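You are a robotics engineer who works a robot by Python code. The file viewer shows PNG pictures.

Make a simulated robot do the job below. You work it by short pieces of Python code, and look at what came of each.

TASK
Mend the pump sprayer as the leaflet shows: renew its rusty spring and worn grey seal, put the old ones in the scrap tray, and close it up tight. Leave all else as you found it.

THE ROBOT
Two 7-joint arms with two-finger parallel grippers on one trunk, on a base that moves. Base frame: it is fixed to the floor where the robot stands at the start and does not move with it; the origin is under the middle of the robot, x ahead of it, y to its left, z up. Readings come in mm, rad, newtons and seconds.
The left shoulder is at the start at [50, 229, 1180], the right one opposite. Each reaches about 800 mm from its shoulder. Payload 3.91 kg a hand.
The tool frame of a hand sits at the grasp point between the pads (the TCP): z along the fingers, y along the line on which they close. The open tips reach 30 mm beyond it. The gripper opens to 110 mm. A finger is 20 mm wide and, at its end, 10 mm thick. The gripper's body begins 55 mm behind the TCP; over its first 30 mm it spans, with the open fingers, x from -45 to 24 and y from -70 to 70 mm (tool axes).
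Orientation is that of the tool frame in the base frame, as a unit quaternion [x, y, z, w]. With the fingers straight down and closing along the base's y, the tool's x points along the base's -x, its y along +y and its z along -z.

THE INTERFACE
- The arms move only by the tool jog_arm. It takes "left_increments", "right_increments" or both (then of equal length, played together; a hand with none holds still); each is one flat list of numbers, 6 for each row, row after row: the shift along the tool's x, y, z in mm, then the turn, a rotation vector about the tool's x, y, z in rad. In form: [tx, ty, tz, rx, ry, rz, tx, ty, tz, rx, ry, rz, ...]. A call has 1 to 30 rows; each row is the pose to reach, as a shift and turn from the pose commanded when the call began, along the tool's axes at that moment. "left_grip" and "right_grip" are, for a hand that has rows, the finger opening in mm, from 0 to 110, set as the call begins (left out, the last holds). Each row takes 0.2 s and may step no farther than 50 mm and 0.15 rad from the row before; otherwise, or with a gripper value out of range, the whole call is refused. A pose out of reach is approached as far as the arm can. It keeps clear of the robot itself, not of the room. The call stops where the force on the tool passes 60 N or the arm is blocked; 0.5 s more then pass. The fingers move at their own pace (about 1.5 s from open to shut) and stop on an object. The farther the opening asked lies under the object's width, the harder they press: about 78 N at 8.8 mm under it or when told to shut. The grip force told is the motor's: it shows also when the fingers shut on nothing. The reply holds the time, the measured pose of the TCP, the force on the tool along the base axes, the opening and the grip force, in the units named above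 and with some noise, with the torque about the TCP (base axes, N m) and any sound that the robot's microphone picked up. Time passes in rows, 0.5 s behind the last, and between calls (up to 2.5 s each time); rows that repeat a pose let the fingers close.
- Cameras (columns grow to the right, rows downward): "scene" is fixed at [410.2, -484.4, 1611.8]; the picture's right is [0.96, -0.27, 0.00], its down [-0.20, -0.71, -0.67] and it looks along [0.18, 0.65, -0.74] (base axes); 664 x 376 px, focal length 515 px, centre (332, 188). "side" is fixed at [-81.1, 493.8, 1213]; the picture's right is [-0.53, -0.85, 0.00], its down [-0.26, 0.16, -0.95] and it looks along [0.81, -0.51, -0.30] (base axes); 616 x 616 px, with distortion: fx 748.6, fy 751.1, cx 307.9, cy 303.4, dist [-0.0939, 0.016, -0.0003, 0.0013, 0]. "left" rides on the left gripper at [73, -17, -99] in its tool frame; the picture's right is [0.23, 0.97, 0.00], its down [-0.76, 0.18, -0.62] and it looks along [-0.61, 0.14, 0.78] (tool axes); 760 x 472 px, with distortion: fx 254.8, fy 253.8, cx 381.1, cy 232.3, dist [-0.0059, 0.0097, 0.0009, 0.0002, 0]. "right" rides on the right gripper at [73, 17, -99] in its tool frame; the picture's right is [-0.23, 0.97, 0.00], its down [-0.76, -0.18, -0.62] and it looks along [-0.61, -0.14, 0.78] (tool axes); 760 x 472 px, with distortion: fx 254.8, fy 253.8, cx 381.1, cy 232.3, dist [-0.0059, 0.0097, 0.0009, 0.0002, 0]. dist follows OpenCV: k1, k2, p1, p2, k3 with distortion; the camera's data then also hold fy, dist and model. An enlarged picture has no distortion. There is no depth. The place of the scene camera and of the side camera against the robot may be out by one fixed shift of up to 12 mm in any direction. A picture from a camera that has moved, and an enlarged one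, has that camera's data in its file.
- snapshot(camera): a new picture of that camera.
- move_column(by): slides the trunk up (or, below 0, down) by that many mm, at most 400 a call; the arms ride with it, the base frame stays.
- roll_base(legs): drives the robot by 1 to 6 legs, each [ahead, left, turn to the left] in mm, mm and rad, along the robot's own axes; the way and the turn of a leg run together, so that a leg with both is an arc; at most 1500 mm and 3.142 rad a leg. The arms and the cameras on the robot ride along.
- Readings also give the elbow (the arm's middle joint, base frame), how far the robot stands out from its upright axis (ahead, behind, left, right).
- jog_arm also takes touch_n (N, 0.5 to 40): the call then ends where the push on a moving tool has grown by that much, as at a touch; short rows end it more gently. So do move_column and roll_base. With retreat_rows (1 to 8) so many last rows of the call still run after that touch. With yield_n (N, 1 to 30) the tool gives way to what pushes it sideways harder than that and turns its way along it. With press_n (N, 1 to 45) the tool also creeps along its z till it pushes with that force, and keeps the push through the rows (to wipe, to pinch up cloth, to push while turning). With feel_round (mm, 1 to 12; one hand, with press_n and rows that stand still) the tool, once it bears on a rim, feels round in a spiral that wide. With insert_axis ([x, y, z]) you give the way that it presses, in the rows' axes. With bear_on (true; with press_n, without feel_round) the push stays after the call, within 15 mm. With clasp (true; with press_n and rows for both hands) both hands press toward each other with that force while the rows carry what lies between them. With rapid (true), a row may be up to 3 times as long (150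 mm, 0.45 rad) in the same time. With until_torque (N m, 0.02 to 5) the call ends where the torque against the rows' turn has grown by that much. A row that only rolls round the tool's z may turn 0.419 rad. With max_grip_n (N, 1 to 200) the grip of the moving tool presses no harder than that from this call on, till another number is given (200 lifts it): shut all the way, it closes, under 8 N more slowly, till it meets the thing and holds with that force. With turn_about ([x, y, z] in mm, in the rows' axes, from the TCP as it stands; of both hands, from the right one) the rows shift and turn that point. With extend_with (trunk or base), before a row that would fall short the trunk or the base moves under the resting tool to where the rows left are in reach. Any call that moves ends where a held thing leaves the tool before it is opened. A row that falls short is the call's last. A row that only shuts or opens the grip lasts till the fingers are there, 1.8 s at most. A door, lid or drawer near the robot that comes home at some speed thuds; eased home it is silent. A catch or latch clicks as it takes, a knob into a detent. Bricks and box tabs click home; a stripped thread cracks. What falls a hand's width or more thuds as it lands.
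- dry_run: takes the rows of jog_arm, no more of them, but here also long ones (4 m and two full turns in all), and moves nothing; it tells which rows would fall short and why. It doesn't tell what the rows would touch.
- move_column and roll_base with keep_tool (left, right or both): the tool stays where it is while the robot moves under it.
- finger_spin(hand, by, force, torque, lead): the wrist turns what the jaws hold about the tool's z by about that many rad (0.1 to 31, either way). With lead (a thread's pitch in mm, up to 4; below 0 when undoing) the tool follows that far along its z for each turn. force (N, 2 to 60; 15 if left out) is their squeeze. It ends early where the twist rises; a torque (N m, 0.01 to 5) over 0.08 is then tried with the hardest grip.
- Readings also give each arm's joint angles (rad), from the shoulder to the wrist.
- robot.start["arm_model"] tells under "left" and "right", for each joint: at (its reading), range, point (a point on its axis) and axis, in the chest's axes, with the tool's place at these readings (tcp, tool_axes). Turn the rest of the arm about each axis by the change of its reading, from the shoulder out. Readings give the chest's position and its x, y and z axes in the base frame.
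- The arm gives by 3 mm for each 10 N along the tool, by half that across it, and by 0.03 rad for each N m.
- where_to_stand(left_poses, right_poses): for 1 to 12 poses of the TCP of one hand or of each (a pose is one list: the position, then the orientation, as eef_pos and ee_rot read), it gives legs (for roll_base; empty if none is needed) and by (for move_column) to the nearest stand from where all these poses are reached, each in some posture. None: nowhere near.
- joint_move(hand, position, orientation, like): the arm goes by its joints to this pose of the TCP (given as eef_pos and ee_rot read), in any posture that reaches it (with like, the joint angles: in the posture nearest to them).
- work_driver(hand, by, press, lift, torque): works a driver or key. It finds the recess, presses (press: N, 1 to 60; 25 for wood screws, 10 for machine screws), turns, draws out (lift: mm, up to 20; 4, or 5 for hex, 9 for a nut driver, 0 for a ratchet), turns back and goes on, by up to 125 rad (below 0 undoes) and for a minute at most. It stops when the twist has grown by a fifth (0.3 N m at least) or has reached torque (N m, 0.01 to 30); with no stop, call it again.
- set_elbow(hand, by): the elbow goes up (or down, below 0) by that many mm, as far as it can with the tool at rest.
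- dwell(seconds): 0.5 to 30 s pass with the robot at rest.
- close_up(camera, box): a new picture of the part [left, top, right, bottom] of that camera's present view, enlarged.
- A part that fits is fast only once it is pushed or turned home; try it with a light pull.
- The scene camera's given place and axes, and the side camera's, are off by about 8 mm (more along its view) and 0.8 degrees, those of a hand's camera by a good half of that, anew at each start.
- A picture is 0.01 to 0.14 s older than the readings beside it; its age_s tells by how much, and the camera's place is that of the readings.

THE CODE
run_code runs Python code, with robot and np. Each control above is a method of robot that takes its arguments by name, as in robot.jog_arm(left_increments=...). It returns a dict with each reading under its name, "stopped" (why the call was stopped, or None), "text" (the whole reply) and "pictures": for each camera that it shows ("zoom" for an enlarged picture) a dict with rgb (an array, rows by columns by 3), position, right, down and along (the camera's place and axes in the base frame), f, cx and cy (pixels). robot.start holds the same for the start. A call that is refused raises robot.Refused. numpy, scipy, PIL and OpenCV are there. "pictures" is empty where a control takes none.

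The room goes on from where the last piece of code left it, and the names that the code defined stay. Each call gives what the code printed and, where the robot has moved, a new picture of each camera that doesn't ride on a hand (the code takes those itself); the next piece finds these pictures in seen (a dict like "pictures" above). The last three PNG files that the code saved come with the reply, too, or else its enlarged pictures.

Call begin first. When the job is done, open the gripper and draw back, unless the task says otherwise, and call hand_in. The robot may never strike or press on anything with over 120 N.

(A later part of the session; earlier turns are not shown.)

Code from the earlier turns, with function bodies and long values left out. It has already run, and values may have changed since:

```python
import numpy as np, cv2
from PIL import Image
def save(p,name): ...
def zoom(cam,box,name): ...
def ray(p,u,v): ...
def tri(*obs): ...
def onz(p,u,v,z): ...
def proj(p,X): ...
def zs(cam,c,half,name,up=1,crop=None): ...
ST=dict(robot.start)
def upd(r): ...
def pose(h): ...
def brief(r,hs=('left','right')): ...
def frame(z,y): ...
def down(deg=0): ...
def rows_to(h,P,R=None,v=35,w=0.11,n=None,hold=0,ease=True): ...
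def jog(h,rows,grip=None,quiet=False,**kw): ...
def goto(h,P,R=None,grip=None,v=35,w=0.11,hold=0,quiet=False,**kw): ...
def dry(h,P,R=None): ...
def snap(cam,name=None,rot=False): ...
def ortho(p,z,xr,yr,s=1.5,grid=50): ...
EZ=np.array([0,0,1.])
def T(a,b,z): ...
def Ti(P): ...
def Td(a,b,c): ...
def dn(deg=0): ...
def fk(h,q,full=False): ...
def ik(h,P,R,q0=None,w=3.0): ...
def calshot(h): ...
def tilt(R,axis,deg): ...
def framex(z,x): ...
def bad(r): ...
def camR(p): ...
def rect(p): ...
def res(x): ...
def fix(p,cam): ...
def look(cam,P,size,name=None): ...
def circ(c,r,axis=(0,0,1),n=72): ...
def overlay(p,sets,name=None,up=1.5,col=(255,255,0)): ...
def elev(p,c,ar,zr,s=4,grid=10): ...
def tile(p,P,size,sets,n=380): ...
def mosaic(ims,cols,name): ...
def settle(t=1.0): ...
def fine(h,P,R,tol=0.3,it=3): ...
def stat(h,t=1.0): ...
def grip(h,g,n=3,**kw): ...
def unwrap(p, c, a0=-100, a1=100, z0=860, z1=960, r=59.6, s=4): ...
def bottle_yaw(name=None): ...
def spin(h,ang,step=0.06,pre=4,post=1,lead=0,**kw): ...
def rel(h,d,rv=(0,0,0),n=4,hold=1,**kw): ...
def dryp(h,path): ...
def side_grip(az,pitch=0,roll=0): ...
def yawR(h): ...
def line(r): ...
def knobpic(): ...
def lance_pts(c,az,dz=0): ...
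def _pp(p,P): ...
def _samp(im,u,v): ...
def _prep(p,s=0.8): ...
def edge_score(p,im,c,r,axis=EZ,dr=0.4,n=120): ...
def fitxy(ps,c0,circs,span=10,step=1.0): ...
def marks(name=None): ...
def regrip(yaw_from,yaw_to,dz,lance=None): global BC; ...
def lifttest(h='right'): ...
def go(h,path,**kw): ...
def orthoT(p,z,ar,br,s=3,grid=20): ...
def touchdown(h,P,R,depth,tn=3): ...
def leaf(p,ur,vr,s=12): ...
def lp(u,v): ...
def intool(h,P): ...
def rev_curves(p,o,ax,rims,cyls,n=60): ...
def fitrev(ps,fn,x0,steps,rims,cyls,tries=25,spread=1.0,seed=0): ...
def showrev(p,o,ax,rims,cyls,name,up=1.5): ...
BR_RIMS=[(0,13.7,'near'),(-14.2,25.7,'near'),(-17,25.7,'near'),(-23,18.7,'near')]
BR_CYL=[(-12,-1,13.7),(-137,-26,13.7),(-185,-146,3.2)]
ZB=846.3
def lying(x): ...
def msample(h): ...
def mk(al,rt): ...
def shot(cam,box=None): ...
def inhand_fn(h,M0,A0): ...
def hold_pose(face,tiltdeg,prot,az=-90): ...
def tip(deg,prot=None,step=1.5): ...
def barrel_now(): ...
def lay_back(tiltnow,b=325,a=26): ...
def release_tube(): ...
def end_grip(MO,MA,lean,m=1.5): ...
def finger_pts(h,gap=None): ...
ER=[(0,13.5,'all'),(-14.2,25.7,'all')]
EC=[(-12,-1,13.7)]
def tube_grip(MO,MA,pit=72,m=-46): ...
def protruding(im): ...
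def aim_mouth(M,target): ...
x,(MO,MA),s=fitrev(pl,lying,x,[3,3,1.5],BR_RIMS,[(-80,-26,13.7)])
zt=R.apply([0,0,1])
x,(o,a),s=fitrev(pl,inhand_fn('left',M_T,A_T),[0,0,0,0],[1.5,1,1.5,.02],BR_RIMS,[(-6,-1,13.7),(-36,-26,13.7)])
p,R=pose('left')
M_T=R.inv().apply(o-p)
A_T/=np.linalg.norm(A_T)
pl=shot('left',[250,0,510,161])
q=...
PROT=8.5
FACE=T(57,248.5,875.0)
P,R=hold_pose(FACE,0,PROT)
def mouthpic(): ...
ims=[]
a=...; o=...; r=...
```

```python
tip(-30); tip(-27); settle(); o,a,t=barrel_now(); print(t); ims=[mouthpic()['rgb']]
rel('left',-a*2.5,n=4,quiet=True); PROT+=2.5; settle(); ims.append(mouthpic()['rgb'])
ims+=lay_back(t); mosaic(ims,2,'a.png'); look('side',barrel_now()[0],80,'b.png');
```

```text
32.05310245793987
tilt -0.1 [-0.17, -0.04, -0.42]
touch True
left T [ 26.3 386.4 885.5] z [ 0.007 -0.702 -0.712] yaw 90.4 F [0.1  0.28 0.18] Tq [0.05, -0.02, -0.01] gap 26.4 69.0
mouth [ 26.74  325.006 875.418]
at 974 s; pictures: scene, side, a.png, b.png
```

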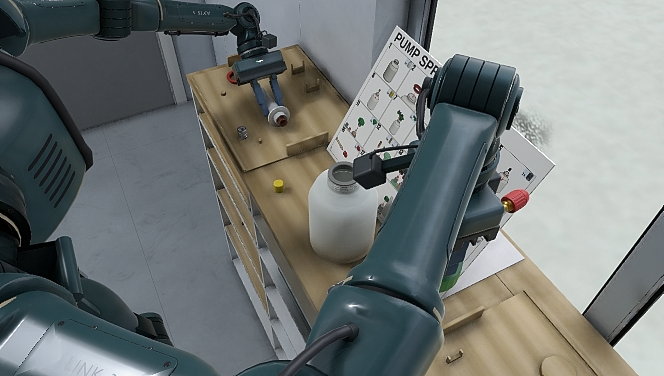

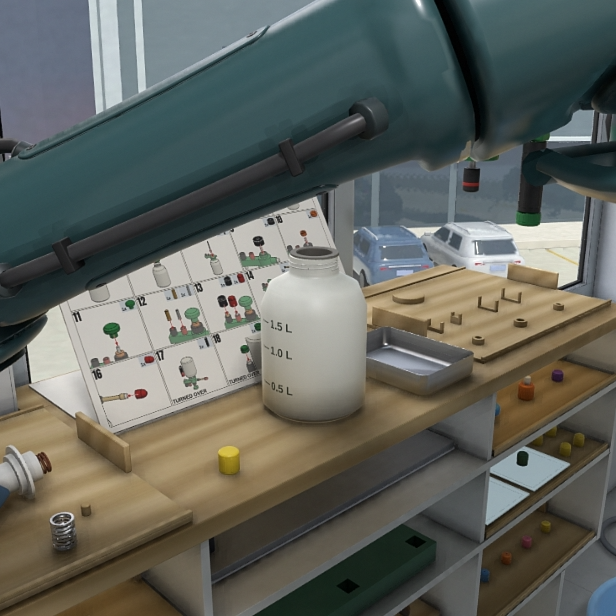

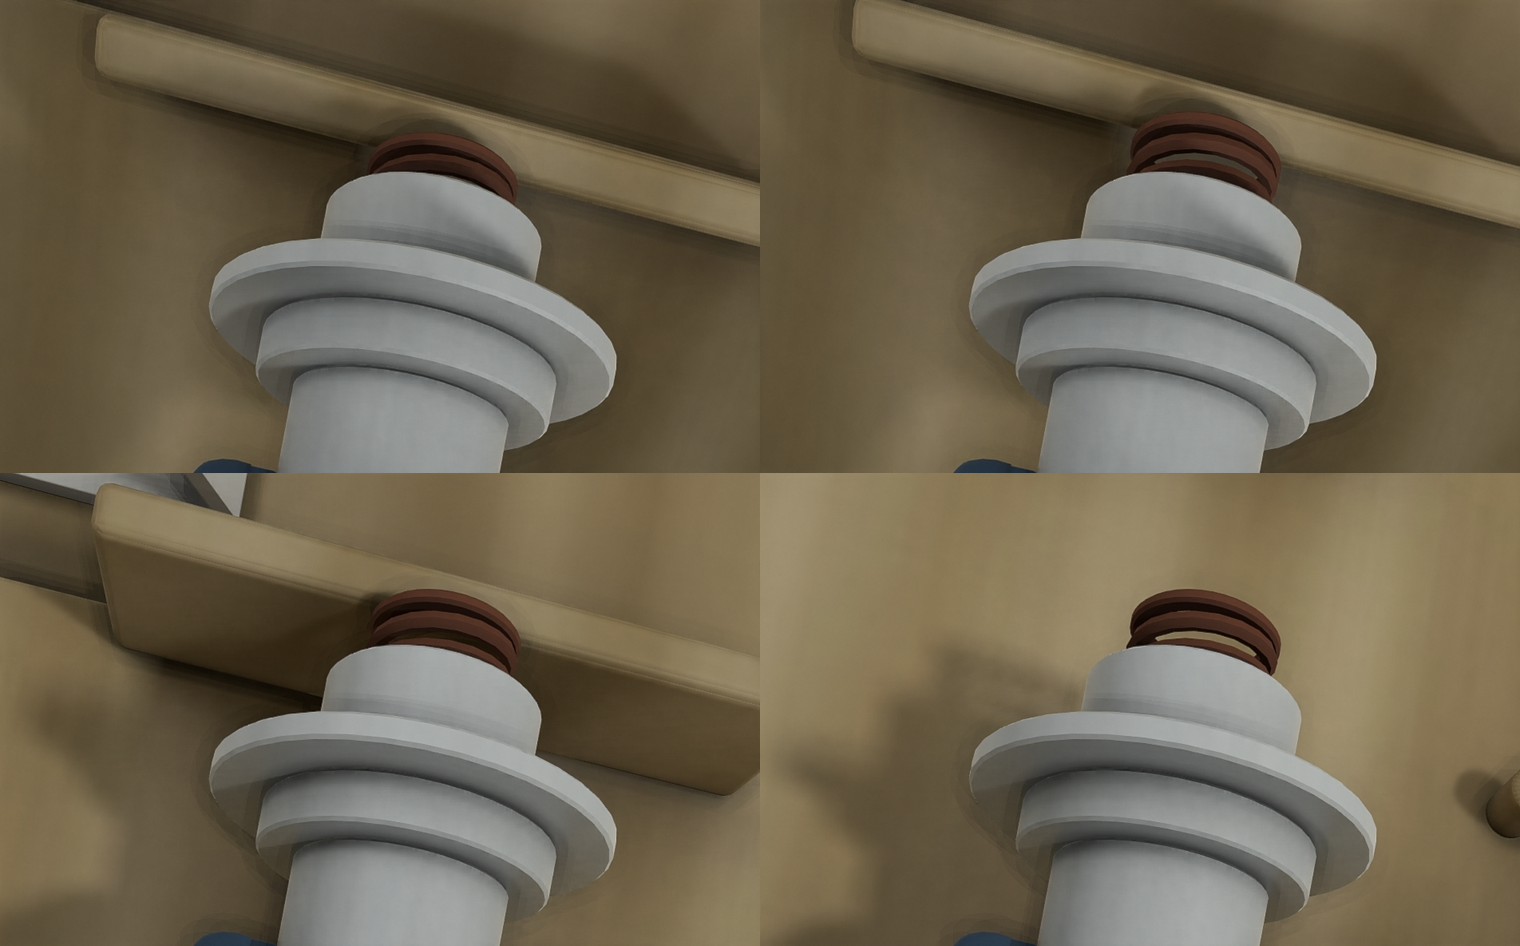

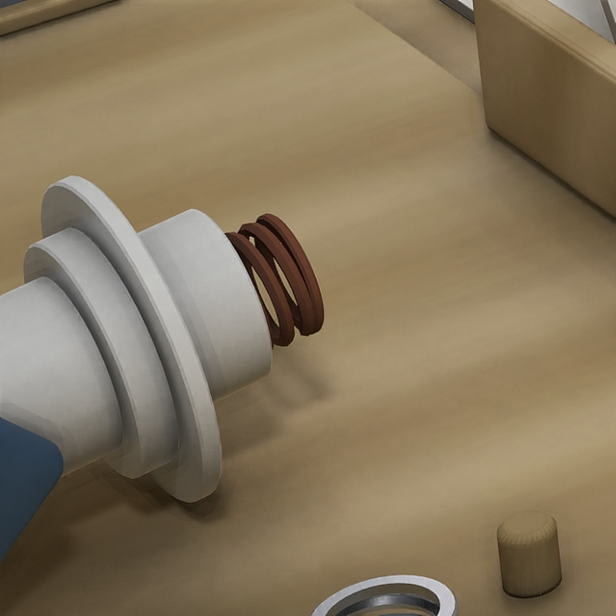

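```python
grip('left',32,n=4,quiet=True); settle(); MO,MA,t=barrel_now()
grip('left',42,n=3,quiet=True); rel('left',Td(0,8,70),n=10,quiet=True)
P,R=end_grip(MO,MA,42); zt=R.apply([0,0,1])
go('left',[(T(26,340,965),side_grip(-90,85)),(P-zt*40+EZ*30,R),(P-zt*25,R)],grip=32,v=15,w=0.08); stat('left')
pl=look('left',MO,80); x=[Ti(MO)[0],Ti(MO)[1],-90]
x,(MO,MA),s=fitrev(pl,lying,x,[2,3,1.5],ER,EC); print(x,s)
showrev(pl,MO,MA,ER,EC,'a.png')
P,R=end_grip(MO,MA,42,m=1.3)
r=goto('left',P,R,v=3,touch_n=2,quiet=True); print(r['stopped']); stat('left')
look('side',MO,80,'b.png'); look('left',MO,70,'c.png');
```

```text
left T [ 25.8 282.  912.1] z [ 0.005  0.591 -0.807] yaw 90.0 F [-0.2   0.4   0.28] Tq [-0.03, 0.02, -0.01] gap 32.2 0.2
[ 27.349 322.953 -90.396] 1.2740147113800049
None
left T [ 29.2 295.7 893.3] z [-0.001  0.594 -0.804] yaw 89.9 F [ 0.31  0.3  -0.31] Tq [0.02, 0.06, 0.03] gap 32.2 0.0
at 990 s; pictures: scene, side, a.png, b.png, c.png
```

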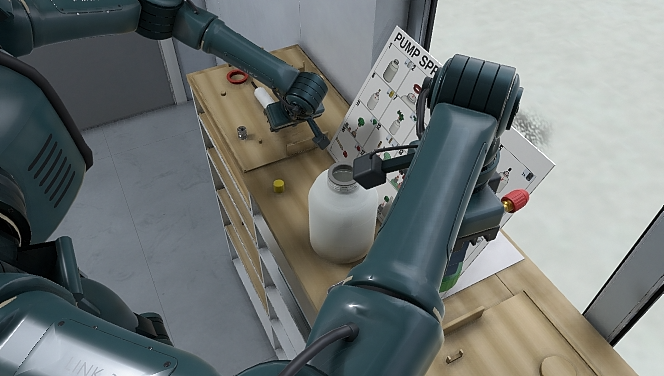

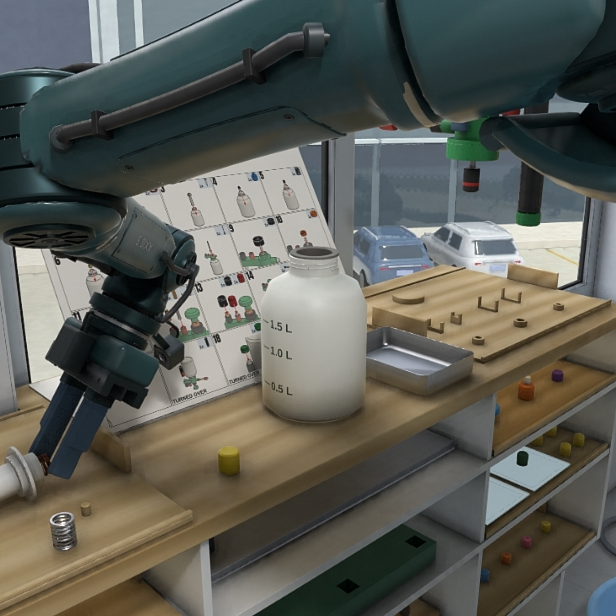

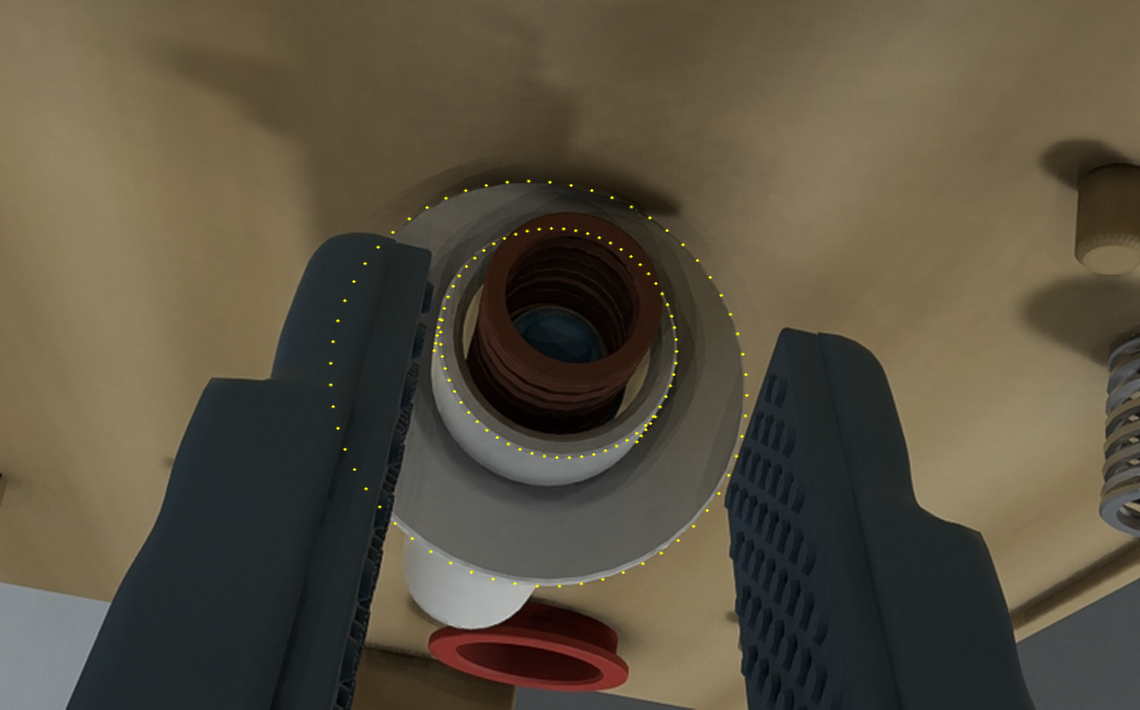

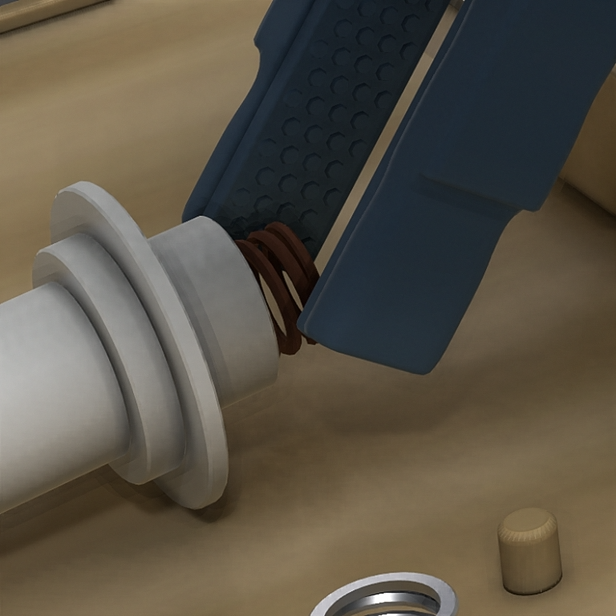

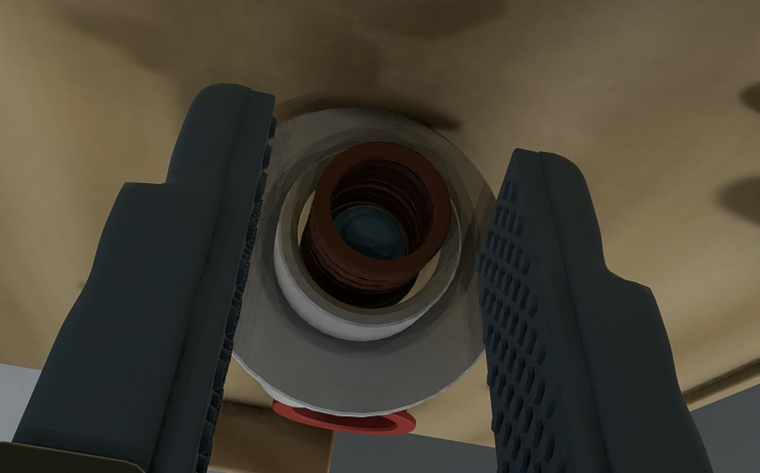

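```python
rel('left',Td(0,1.0,-0.8),n=2,quiet=True)
grip('left',8,n=6,max_grip_n=25,quiet=True); stat('left')
p,R=pose('left'); S_AX=R.inv().apply(MA); S_TOP=R.inv().apply(MO+MA*10-p)
i1=look('side',MO,80)['rgb']
rel('left',MA*10,n=10,quiet=True); settle(); i2=look('side',MO,80)['rgb']; j2=look('left',MO,70)['rgb']
rel('left',MA*8,n=8,quiet=True); settle(); i3=look('side',MO,80)['rgb']; j3=look('left',MO,70)['rgb']
mosaic([i1,i2,i3],2,'a.png'); mosaic([j2,j3],2,'b.png')
```

```text
left T [ 28.4 296.5 893.5] z [ 0.001  0.596 -0.803] yaw 89.6 F [0.16 0.09 0.71] Tq [0.03, -0.01, 0.02] gap 18.7 21.0
at 1000 s; pictures: scene, side, a.png, b.png
```

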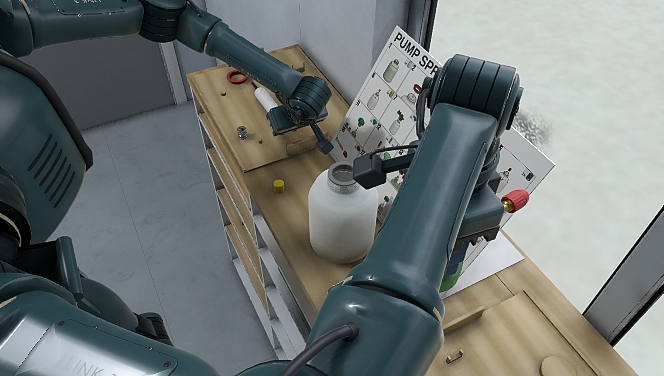

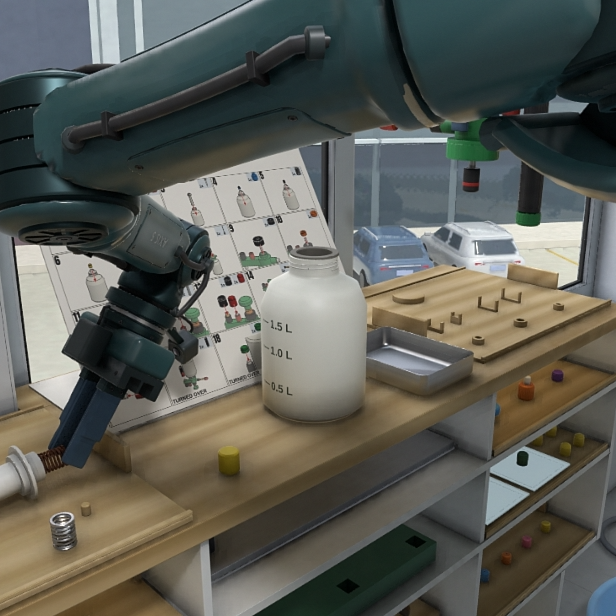

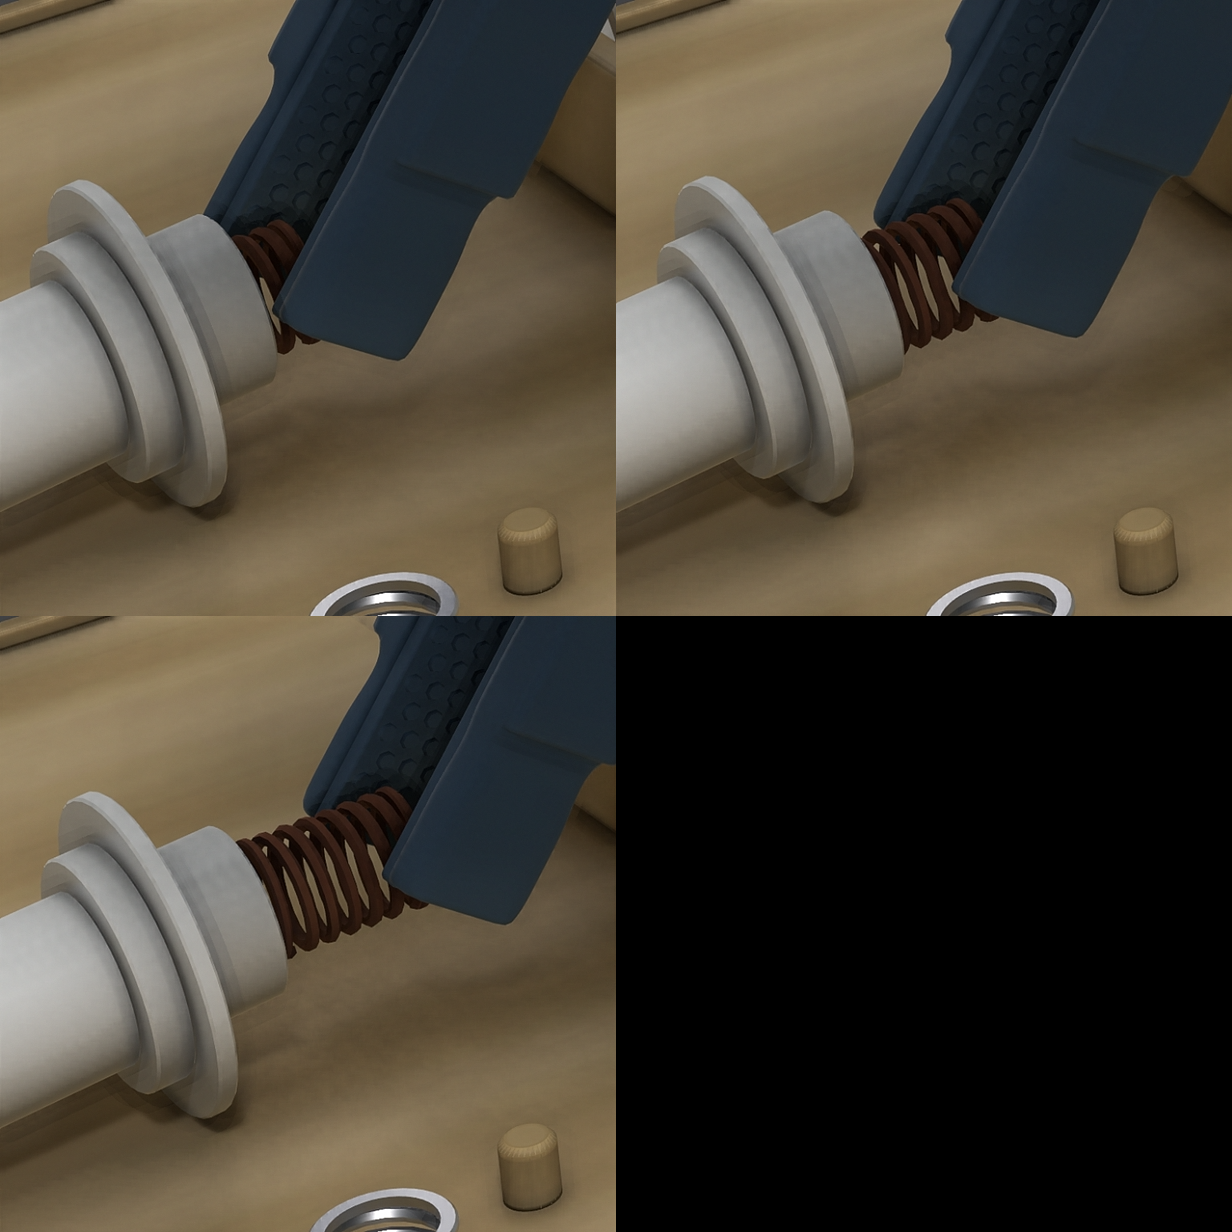

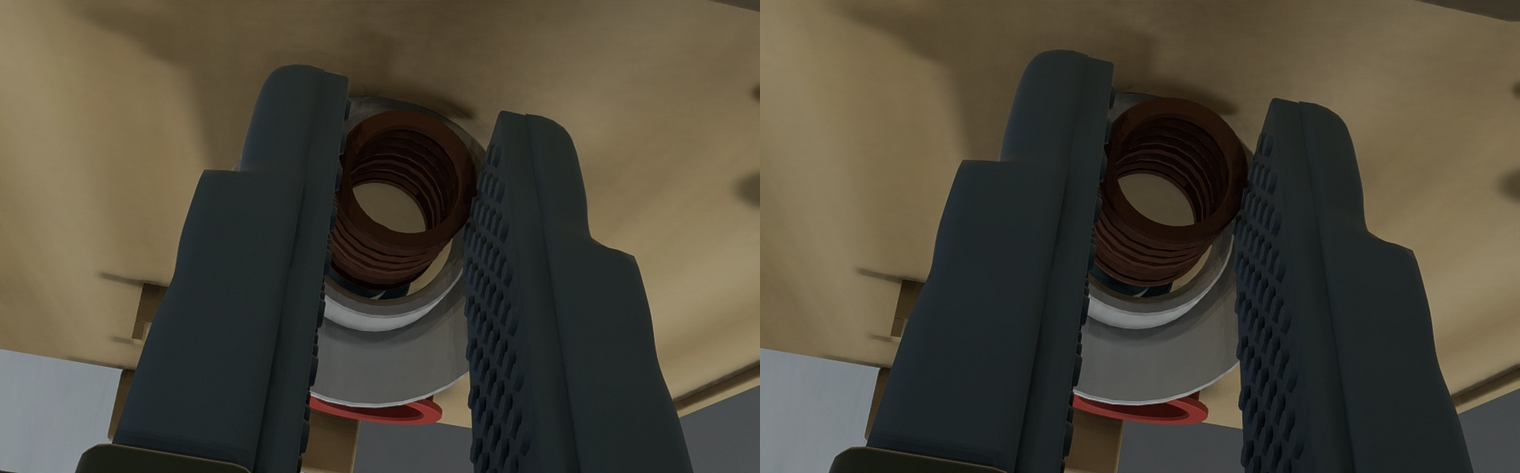

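```python
rel('left',MA*8,n=8,quiet=True); rel('left',[0,0,28],n=7,quiet=True); stat('left')
look('side',MO+MA*15+EZ*15,80,'a.png'); look('left',MO,70,'b.png')
pr=shot('right',[380,0,620,150]); Image.fromarray(orthoT(pr,866,(-110,120),(-240,-60),4,20)).save('c.png')
TP=T(-15,-150,0); RT=side_grip(-15,42)
Pab=TP+EZ*(842+27+35)-RT.apply(S_TOP)
PATH_T=[(T(10,270,990),side_grip(-90,105)),(T(-90,200,1060),side_grip(-55,65)),(T(-130,20,1060),side_grip(-25,50)),(T(-90,-140,1000),RT),(Pab,RT)]
dryp('left',PATH_T+[(Pab-EZ*36,RT)])
q=None
for P,R in PATH_T+[(Pab-EZ*36,RT)]:
    q,e=ik('left',P,R,q); pts=fk('left',q,True)[2]; print(q,e,'cam',Ti(P+R.apply([73,-17,-99])),'wrist',Ti(pts[5]),'elbow',Ti(pts[3]))
print(Ti(ST['right_elbow']))
```

```text
left T [ 27.1 270.4 922.7] z [-0.002  0.593 -0.805] yaw 89.8 F [ 0.01 -0.12  0.13] Tq [-0.02, -0.03, 0.03] gap 18.7 20.6
dry left every row is in reach
[ 1.394  0.653 -1.561  1.52  -1.874  1.667 -0.696] 0.0 cam [  27.     173.864 1066.733] wrist [  10.041  220.794 1173.515] elbow [-196.444  436.721 1207.602]
[ 1.283  1.057 -1.316  2.188 -1.751  1.222  0.159] 0.1 cam [ -62.124  189.828 1180.576] wrist [-135.982  265.753 1232.217] elbow [-287.025  524.795 1209.721]
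[ 1.112  0.361 -1.374  2.287 -2.579  1.688  1.254] 0.1 cam [-129.807   38.668 1182.762] wrist [-240.625   71.632 1205.577] elbow [-182.943  355.555 1125.051]
[ 1.139 -0.167 -1.634  1.623 -2.832  1.567  1.522] 0.1 cam [-109.482 -117.18  1120.494] wrist [-226.396 -103.452 1127.163] elbow [-176.965  193.154 1125.252]
[ 1.126 -0.199 -1.776  1.298 -2.832  1.246  1.568] 0.0 cam [ -50.883 -121.597 1042.706] wrist [-167.814 -107.905 1049.365] elbow [-181.919  183.973 1120.279]
[ 1.113 -0.234 -1.883  1.203 -2.832  1.161  1.65 ] 0.0 cam [ -50.883 -121.597 1006.706] wrist [-167.804 -107.914 1013.353] elbow [-187.173  173.969 1116.247]
[-261.182 -429.403 1321.7  ]
at 1005 s; pictures: scene, side, a.png, b.png, c.png
```

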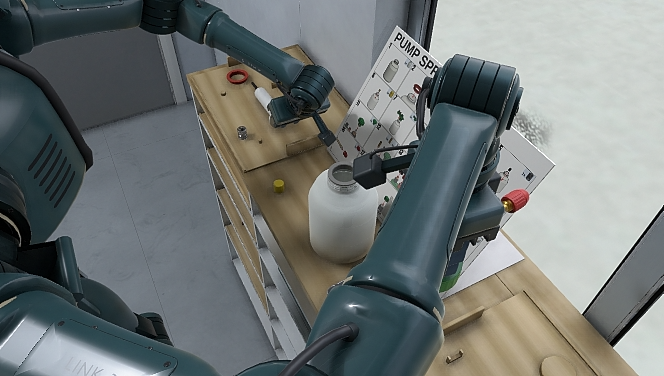

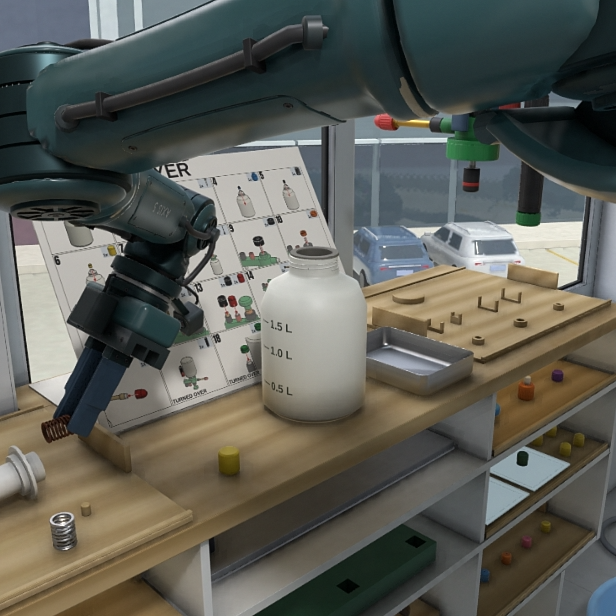

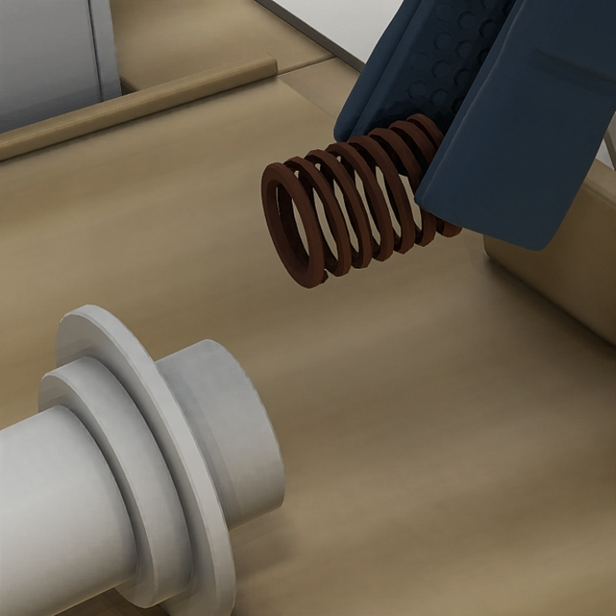

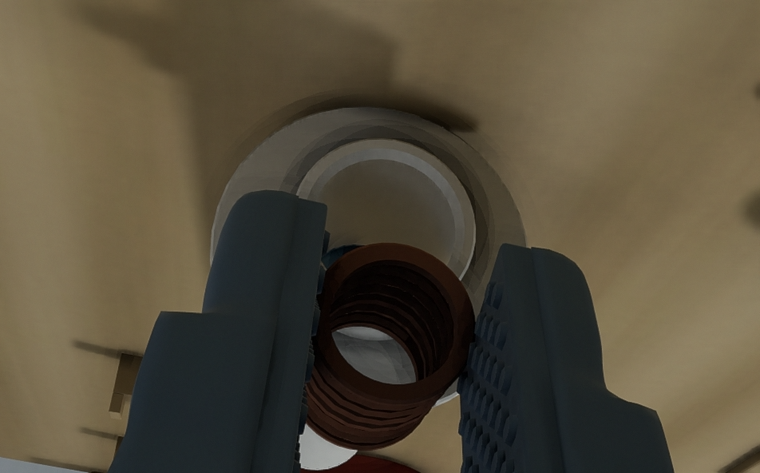

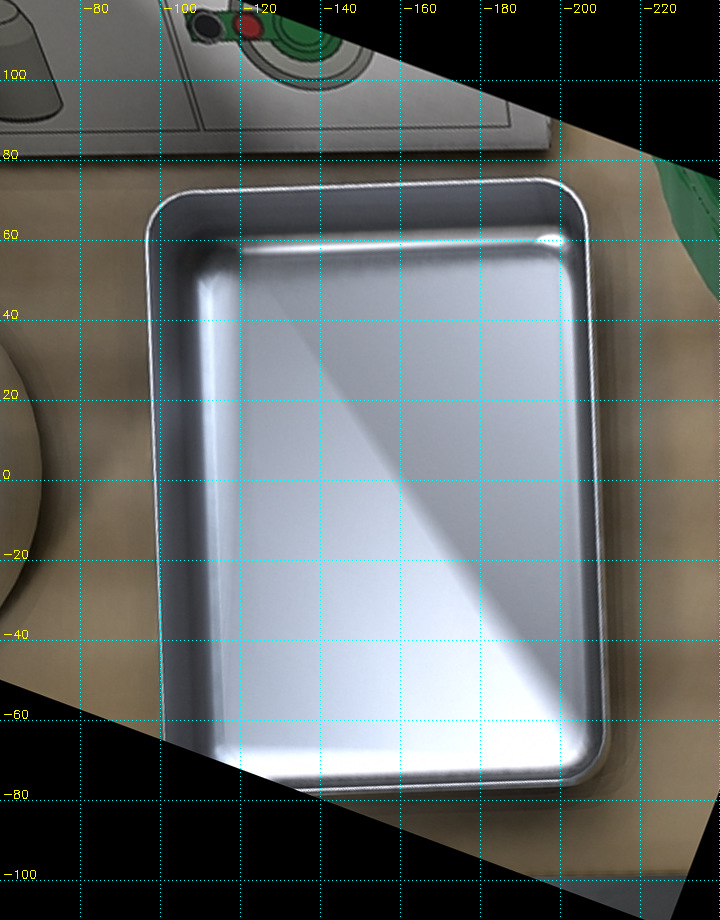

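```python
go('right',[(T(-20,-340,1170),dn(-7.4))],v=15)
TP=T(30,-170,0); RT=side_grip(-27,42)
Pab=TP+EZ*(842+27+35)-RT.apply(S_TOP)
PATH_T=[(T(10,270,990),side_grip(-90,105)),(T(-90,200,1060),side_grip(-55,65)),(T(-120,20,1070),side_grip(-35,52)),(T(-60,-160,1010),RT),(Pab,RT)]
d=dryp('left',PATH_T+[(Pab-EZ*36,RT)])
q=None
for P,R in PATH_T+[(Pab-EZ*36,RT)]:
    q,e=ik('left',P,R,q); pts=fk('left',q,True)[2]; print(q,e,'cam',Ti(P+R.apply([73,-17,-99])),'wrist',Ti(pts[5]),'elbow',Ti(pts[3]),'body',Ti(P+R.apply([0,-65,-70])))
if 'every row' in d['text']:
    go('left',PATH_T,v=20,w=0.08); stat('left'); print(ST['left_joint angles'],Ti(ST['left_elbow']))
    pl=shot('left'); overlay(pl,[circ(TP+EZ*842,10)],'a.png')
```

```text
dry left every row is in reach
[ 1.394  0.652 -1.561  1.52  -1.875  1.667 -0.695] 0.0 cam [  27.     173.864 1066.733] wrist [  10.042  220.792 1173.515] elbow [-196.394  436.771 1207.558] body [  75.     251.883 1057.615]
[ 1.283  1.056 -1.316  2.188 -1.751  1.222  0.159] 0.1 cam [ -62.124  189.828 1180.576] wrist [-135.98   265.752 1232.216] elbow [-286.934  524.839 1209.637] body [ -53.723  261.516 1123.442]
[ 1.18   0.433 -1.346  2.26  -2.412  1.529  1.077] 0.1 cam [-113.055   35.89  1192.956] wrist [-215.77    87.108 1219.746] elbow [-181.44   376.803 1146.787] body [-118.02    97.964 1125.161]
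[ 1.118 -0.131 -1.533  1.558 -2.808  1.351  1.246] 0.1 cam [ -74.312 -133.628 1130.494] wrist [-185.828  -95.889 1137.16 ] elbow [-176.723  204.195 1120.162] body [ -76.841  -78.468 1056.839]
[ 1.058 -0.184 -1.606  1.13  -2.832  0.972  1.196] 0.0 cam [   0.806 -134.757 1042.706] wrist [-110.73   -97.048 1049.371] elbow [-189.122  187.981 1104.442] body [ -1.723 -79.597 969.052]
[ 1.056 -0.219 -1.726  1.024 -2.832  0.873  1.293] 0.0 cam [   0.806 -134.757 1006.706] wrist [-110.697  -97.066 1013.369] elbow [-192.875  177.787 1103.489] body [ -1.723 -79.597 933.052]
left T [  13.2 -162.6  921.7] z [ 0.665 -0.337 -0.667] yaw 153.1 F [-0.03 -0.1   0.19] Tq [-0.02, 0.04, -0.01] gap 18.7 20.6
[1.129, -0.194, -1.716, 1.129, -2.773, 0.951, 1.295] [-182.037  185.066 1122.3  ]
at 1019 s; pictures: scene, side, a.png
```

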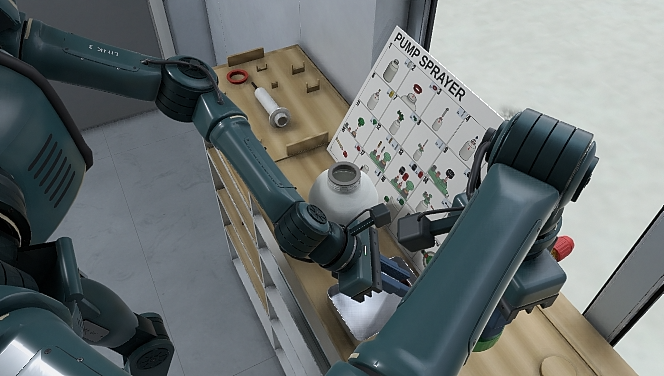

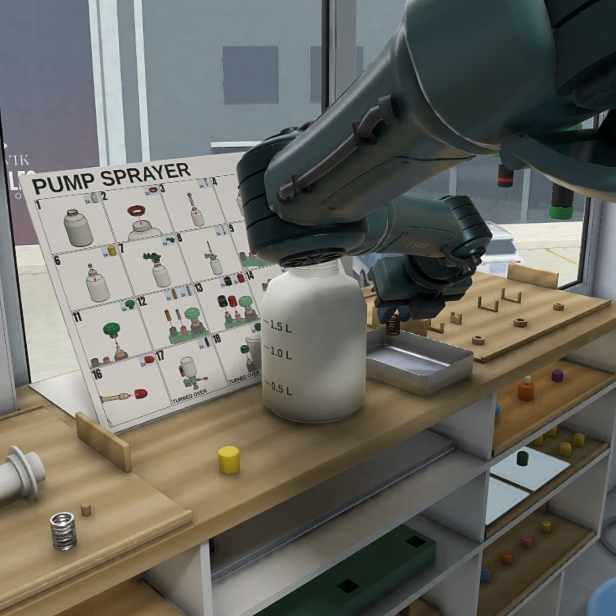

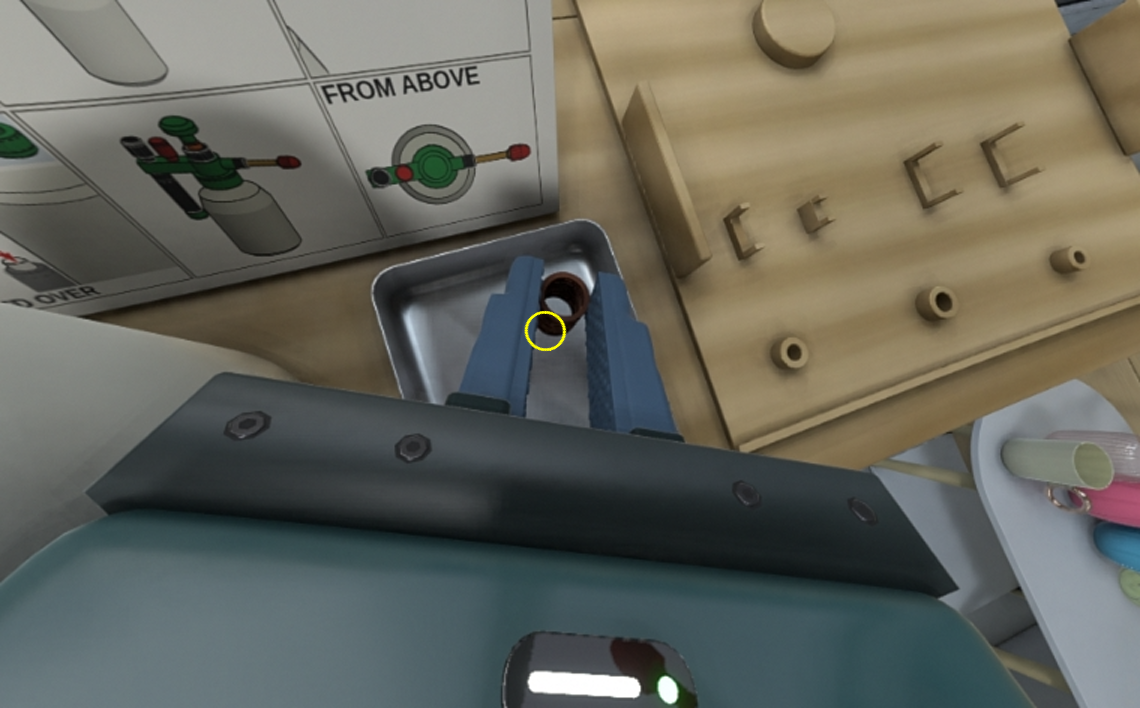

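```python
import inspect
print(stat('left')); print(stat('right'))
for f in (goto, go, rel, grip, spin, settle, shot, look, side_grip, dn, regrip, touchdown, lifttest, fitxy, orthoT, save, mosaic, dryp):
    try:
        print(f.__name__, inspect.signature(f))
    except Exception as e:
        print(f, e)
p=shot('left')
save(p['rgb'],'a.png')
```

```text
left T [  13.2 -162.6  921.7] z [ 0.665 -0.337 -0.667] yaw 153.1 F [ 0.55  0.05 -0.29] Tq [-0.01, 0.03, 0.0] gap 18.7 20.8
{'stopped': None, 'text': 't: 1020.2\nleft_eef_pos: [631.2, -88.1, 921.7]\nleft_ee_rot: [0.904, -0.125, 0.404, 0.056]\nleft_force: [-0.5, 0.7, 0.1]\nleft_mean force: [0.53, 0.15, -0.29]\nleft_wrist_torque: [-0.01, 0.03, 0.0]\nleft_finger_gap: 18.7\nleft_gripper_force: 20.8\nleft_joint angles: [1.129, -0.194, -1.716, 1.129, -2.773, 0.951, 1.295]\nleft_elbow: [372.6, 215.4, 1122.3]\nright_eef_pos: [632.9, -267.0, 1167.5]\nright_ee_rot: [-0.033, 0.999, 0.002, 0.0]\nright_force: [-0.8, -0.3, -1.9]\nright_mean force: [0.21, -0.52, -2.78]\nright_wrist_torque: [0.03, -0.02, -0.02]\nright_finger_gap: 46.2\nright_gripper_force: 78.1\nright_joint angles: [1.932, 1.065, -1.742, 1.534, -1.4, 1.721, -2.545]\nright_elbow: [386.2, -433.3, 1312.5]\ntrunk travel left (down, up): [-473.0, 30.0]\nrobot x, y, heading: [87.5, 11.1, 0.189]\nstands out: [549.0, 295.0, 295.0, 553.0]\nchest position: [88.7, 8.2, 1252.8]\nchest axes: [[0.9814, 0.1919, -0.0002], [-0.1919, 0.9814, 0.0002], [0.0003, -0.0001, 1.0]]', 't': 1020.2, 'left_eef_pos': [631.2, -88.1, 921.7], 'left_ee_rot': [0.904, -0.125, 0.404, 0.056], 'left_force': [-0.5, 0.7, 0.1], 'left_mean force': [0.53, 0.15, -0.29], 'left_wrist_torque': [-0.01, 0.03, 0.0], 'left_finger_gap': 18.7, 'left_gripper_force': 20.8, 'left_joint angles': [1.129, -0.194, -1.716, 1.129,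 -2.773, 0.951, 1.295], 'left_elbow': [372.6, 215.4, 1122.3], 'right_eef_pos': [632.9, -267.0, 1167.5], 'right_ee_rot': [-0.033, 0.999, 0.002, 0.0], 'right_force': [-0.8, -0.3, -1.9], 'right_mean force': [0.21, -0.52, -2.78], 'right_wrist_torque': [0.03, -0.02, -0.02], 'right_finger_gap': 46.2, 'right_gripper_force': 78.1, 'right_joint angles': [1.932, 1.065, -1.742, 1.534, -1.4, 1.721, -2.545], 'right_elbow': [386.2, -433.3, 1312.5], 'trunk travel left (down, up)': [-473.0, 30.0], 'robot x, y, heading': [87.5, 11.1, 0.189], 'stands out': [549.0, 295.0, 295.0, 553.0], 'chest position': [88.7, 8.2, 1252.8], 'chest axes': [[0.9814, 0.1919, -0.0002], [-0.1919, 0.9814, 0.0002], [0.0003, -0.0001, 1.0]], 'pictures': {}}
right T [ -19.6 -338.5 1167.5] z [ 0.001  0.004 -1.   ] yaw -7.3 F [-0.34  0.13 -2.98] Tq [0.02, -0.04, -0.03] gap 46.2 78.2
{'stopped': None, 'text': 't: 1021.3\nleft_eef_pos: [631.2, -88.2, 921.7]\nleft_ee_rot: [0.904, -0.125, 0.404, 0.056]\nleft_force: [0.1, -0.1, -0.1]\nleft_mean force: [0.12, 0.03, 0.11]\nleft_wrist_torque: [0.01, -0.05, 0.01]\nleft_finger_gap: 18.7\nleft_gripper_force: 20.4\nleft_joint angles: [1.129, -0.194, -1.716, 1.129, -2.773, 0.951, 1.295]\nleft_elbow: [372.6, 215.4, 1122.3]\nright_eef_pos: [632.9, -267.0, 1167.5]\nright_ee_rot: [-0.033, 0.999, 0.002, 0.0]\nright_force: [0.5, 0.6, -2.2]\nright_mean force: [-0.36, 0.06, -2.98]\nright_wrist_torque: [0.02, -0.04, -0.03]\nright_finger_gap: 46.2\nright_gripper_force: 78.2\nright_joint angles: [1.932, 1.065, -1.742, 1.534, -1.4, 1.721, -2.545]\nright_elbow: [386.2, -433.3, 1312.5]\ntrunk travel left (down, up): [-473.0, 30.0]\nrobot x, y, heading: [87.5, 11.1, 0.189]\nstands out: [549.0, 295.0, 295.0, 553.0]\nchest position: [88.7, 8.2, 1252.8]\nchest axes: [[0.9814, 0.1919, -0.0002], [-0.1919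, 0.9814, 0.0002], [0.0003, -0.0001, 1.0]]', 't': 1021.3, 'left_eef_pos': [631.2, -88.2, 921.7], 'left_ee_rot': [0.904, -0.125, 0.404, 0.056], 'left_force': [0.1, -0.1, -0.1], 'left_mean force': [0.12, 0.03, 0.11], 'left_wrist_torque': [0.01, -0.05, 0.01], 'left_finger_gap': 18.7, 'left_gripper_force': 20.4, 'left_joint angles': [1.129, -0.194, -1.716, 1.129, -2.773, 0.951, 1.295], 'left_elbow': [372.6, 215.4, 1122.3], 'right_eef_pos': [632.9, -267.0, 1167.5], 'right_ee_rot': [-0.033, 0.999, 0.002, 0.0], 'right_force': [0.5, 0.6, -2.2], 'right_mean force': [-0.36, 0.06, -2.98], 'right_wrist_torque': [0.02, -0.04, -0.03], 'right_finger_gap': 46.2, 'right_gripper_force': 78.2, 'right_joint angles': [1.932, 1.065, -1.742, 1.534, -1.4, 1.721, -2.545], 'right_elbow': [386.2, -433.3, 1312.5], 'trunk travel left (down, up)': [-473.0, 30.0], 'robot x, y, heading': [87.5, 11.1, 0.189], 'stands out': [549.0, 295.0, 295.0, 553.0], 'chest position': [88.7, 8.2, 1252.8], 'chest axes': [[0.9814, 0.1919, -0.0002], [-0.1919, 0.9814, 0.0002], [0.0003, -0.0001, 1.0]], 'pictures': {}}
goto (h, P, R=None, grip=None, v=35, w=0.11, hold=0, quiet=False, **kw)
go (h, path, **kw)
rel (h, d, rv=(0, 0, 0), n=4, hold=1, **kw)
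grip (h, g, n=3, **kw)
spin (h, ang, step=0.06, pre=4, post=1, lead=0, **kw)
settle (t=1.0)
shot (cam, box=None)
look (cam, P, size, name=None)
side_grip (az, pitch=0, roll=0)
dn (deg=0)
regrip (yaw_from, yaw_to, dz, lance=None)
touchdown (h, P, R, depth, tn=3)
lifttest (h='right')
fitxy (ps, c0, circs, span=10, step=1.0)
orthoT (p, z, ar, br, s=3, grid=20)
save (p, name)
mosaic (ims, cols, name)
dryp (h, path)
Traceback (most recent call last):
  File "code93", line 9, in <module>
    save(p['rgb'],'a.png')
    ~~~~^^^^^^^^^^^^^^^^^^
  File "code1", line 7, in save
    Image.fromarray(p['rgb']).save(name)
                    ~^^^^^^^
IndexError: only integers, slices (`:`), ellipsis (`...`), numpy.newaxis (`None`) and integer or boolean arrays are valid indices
at 1021 s; pictures: scene, side
```

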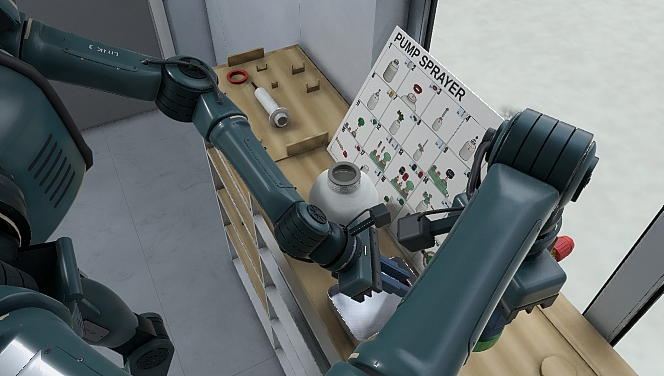

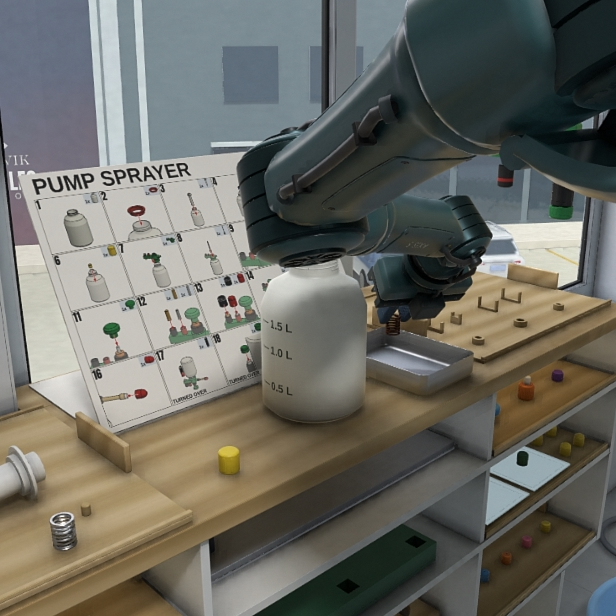

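```python
p=shot('left')
save(p,'a.png')
q=shot('side',[230,200,500,430]); save(q,'b.png')
q=shot('scene',[280,150,460,350]); save(q,'c.png')
print(S_TOP,S_AX)
```

```text
[-1.968  1.148 25.034] [ 0.74   0.001 -0.673]
at 1021 s; pictures: a.png, b.png, c.png
```

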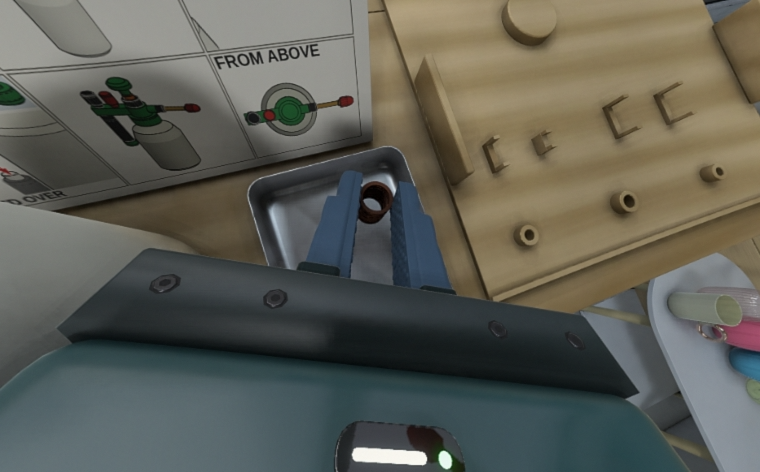

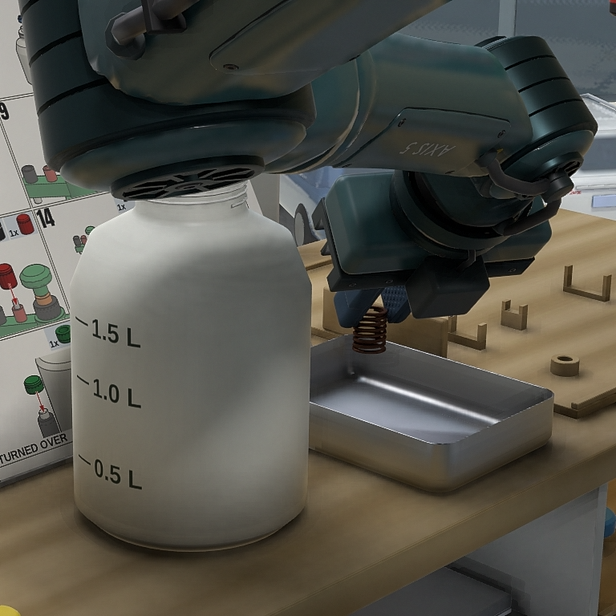

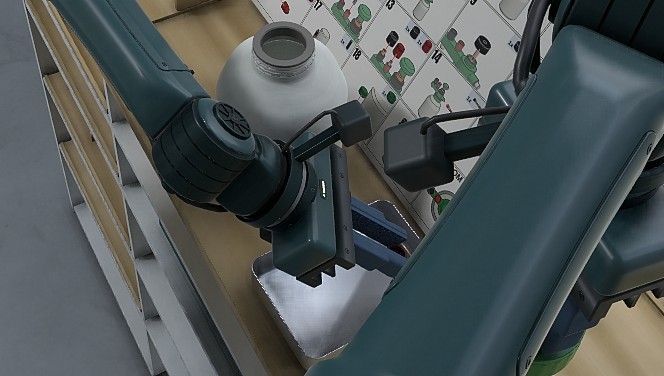

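```python
P,R=pose('left'); top=P+R.apply(S_TOP); print('spring top',Ti(top),'bottom z',top[2]-27)
r=rel('left',[0,0,-24],n=8,hold=0,touch_n=2.0,quiet=True); print(r['stopped'],[l for l in r['text'].split('\n') if 'lean' in l]); stat('left')
P,R=pose('left'); top=P+R.apply(S_TOP); print('spring top',Ti(top),'bottom z',top[2]-27)
q=shot('side',[230,200,500,430]); save(q,'b.png')
q=shot('scene',[280,150,460,350]); save(q,'c.png')
```

```text
spring top [  28.128 -171.557  903.536] bottom z 876.5363215062605
None []
left T [  13.6 -162.8  897.6] z [ 0.665 -0.334 -0.668] yaw 153.3 F [0.33 0.07 0.22] Tq [0.01, 0.01, -0.02] gap 18.7 21.1
spring top [  28.538 -171.569  879.419] bottom z 852.4189172653706
at 1024 s; pictures: scene, side, b.png, c.png
```

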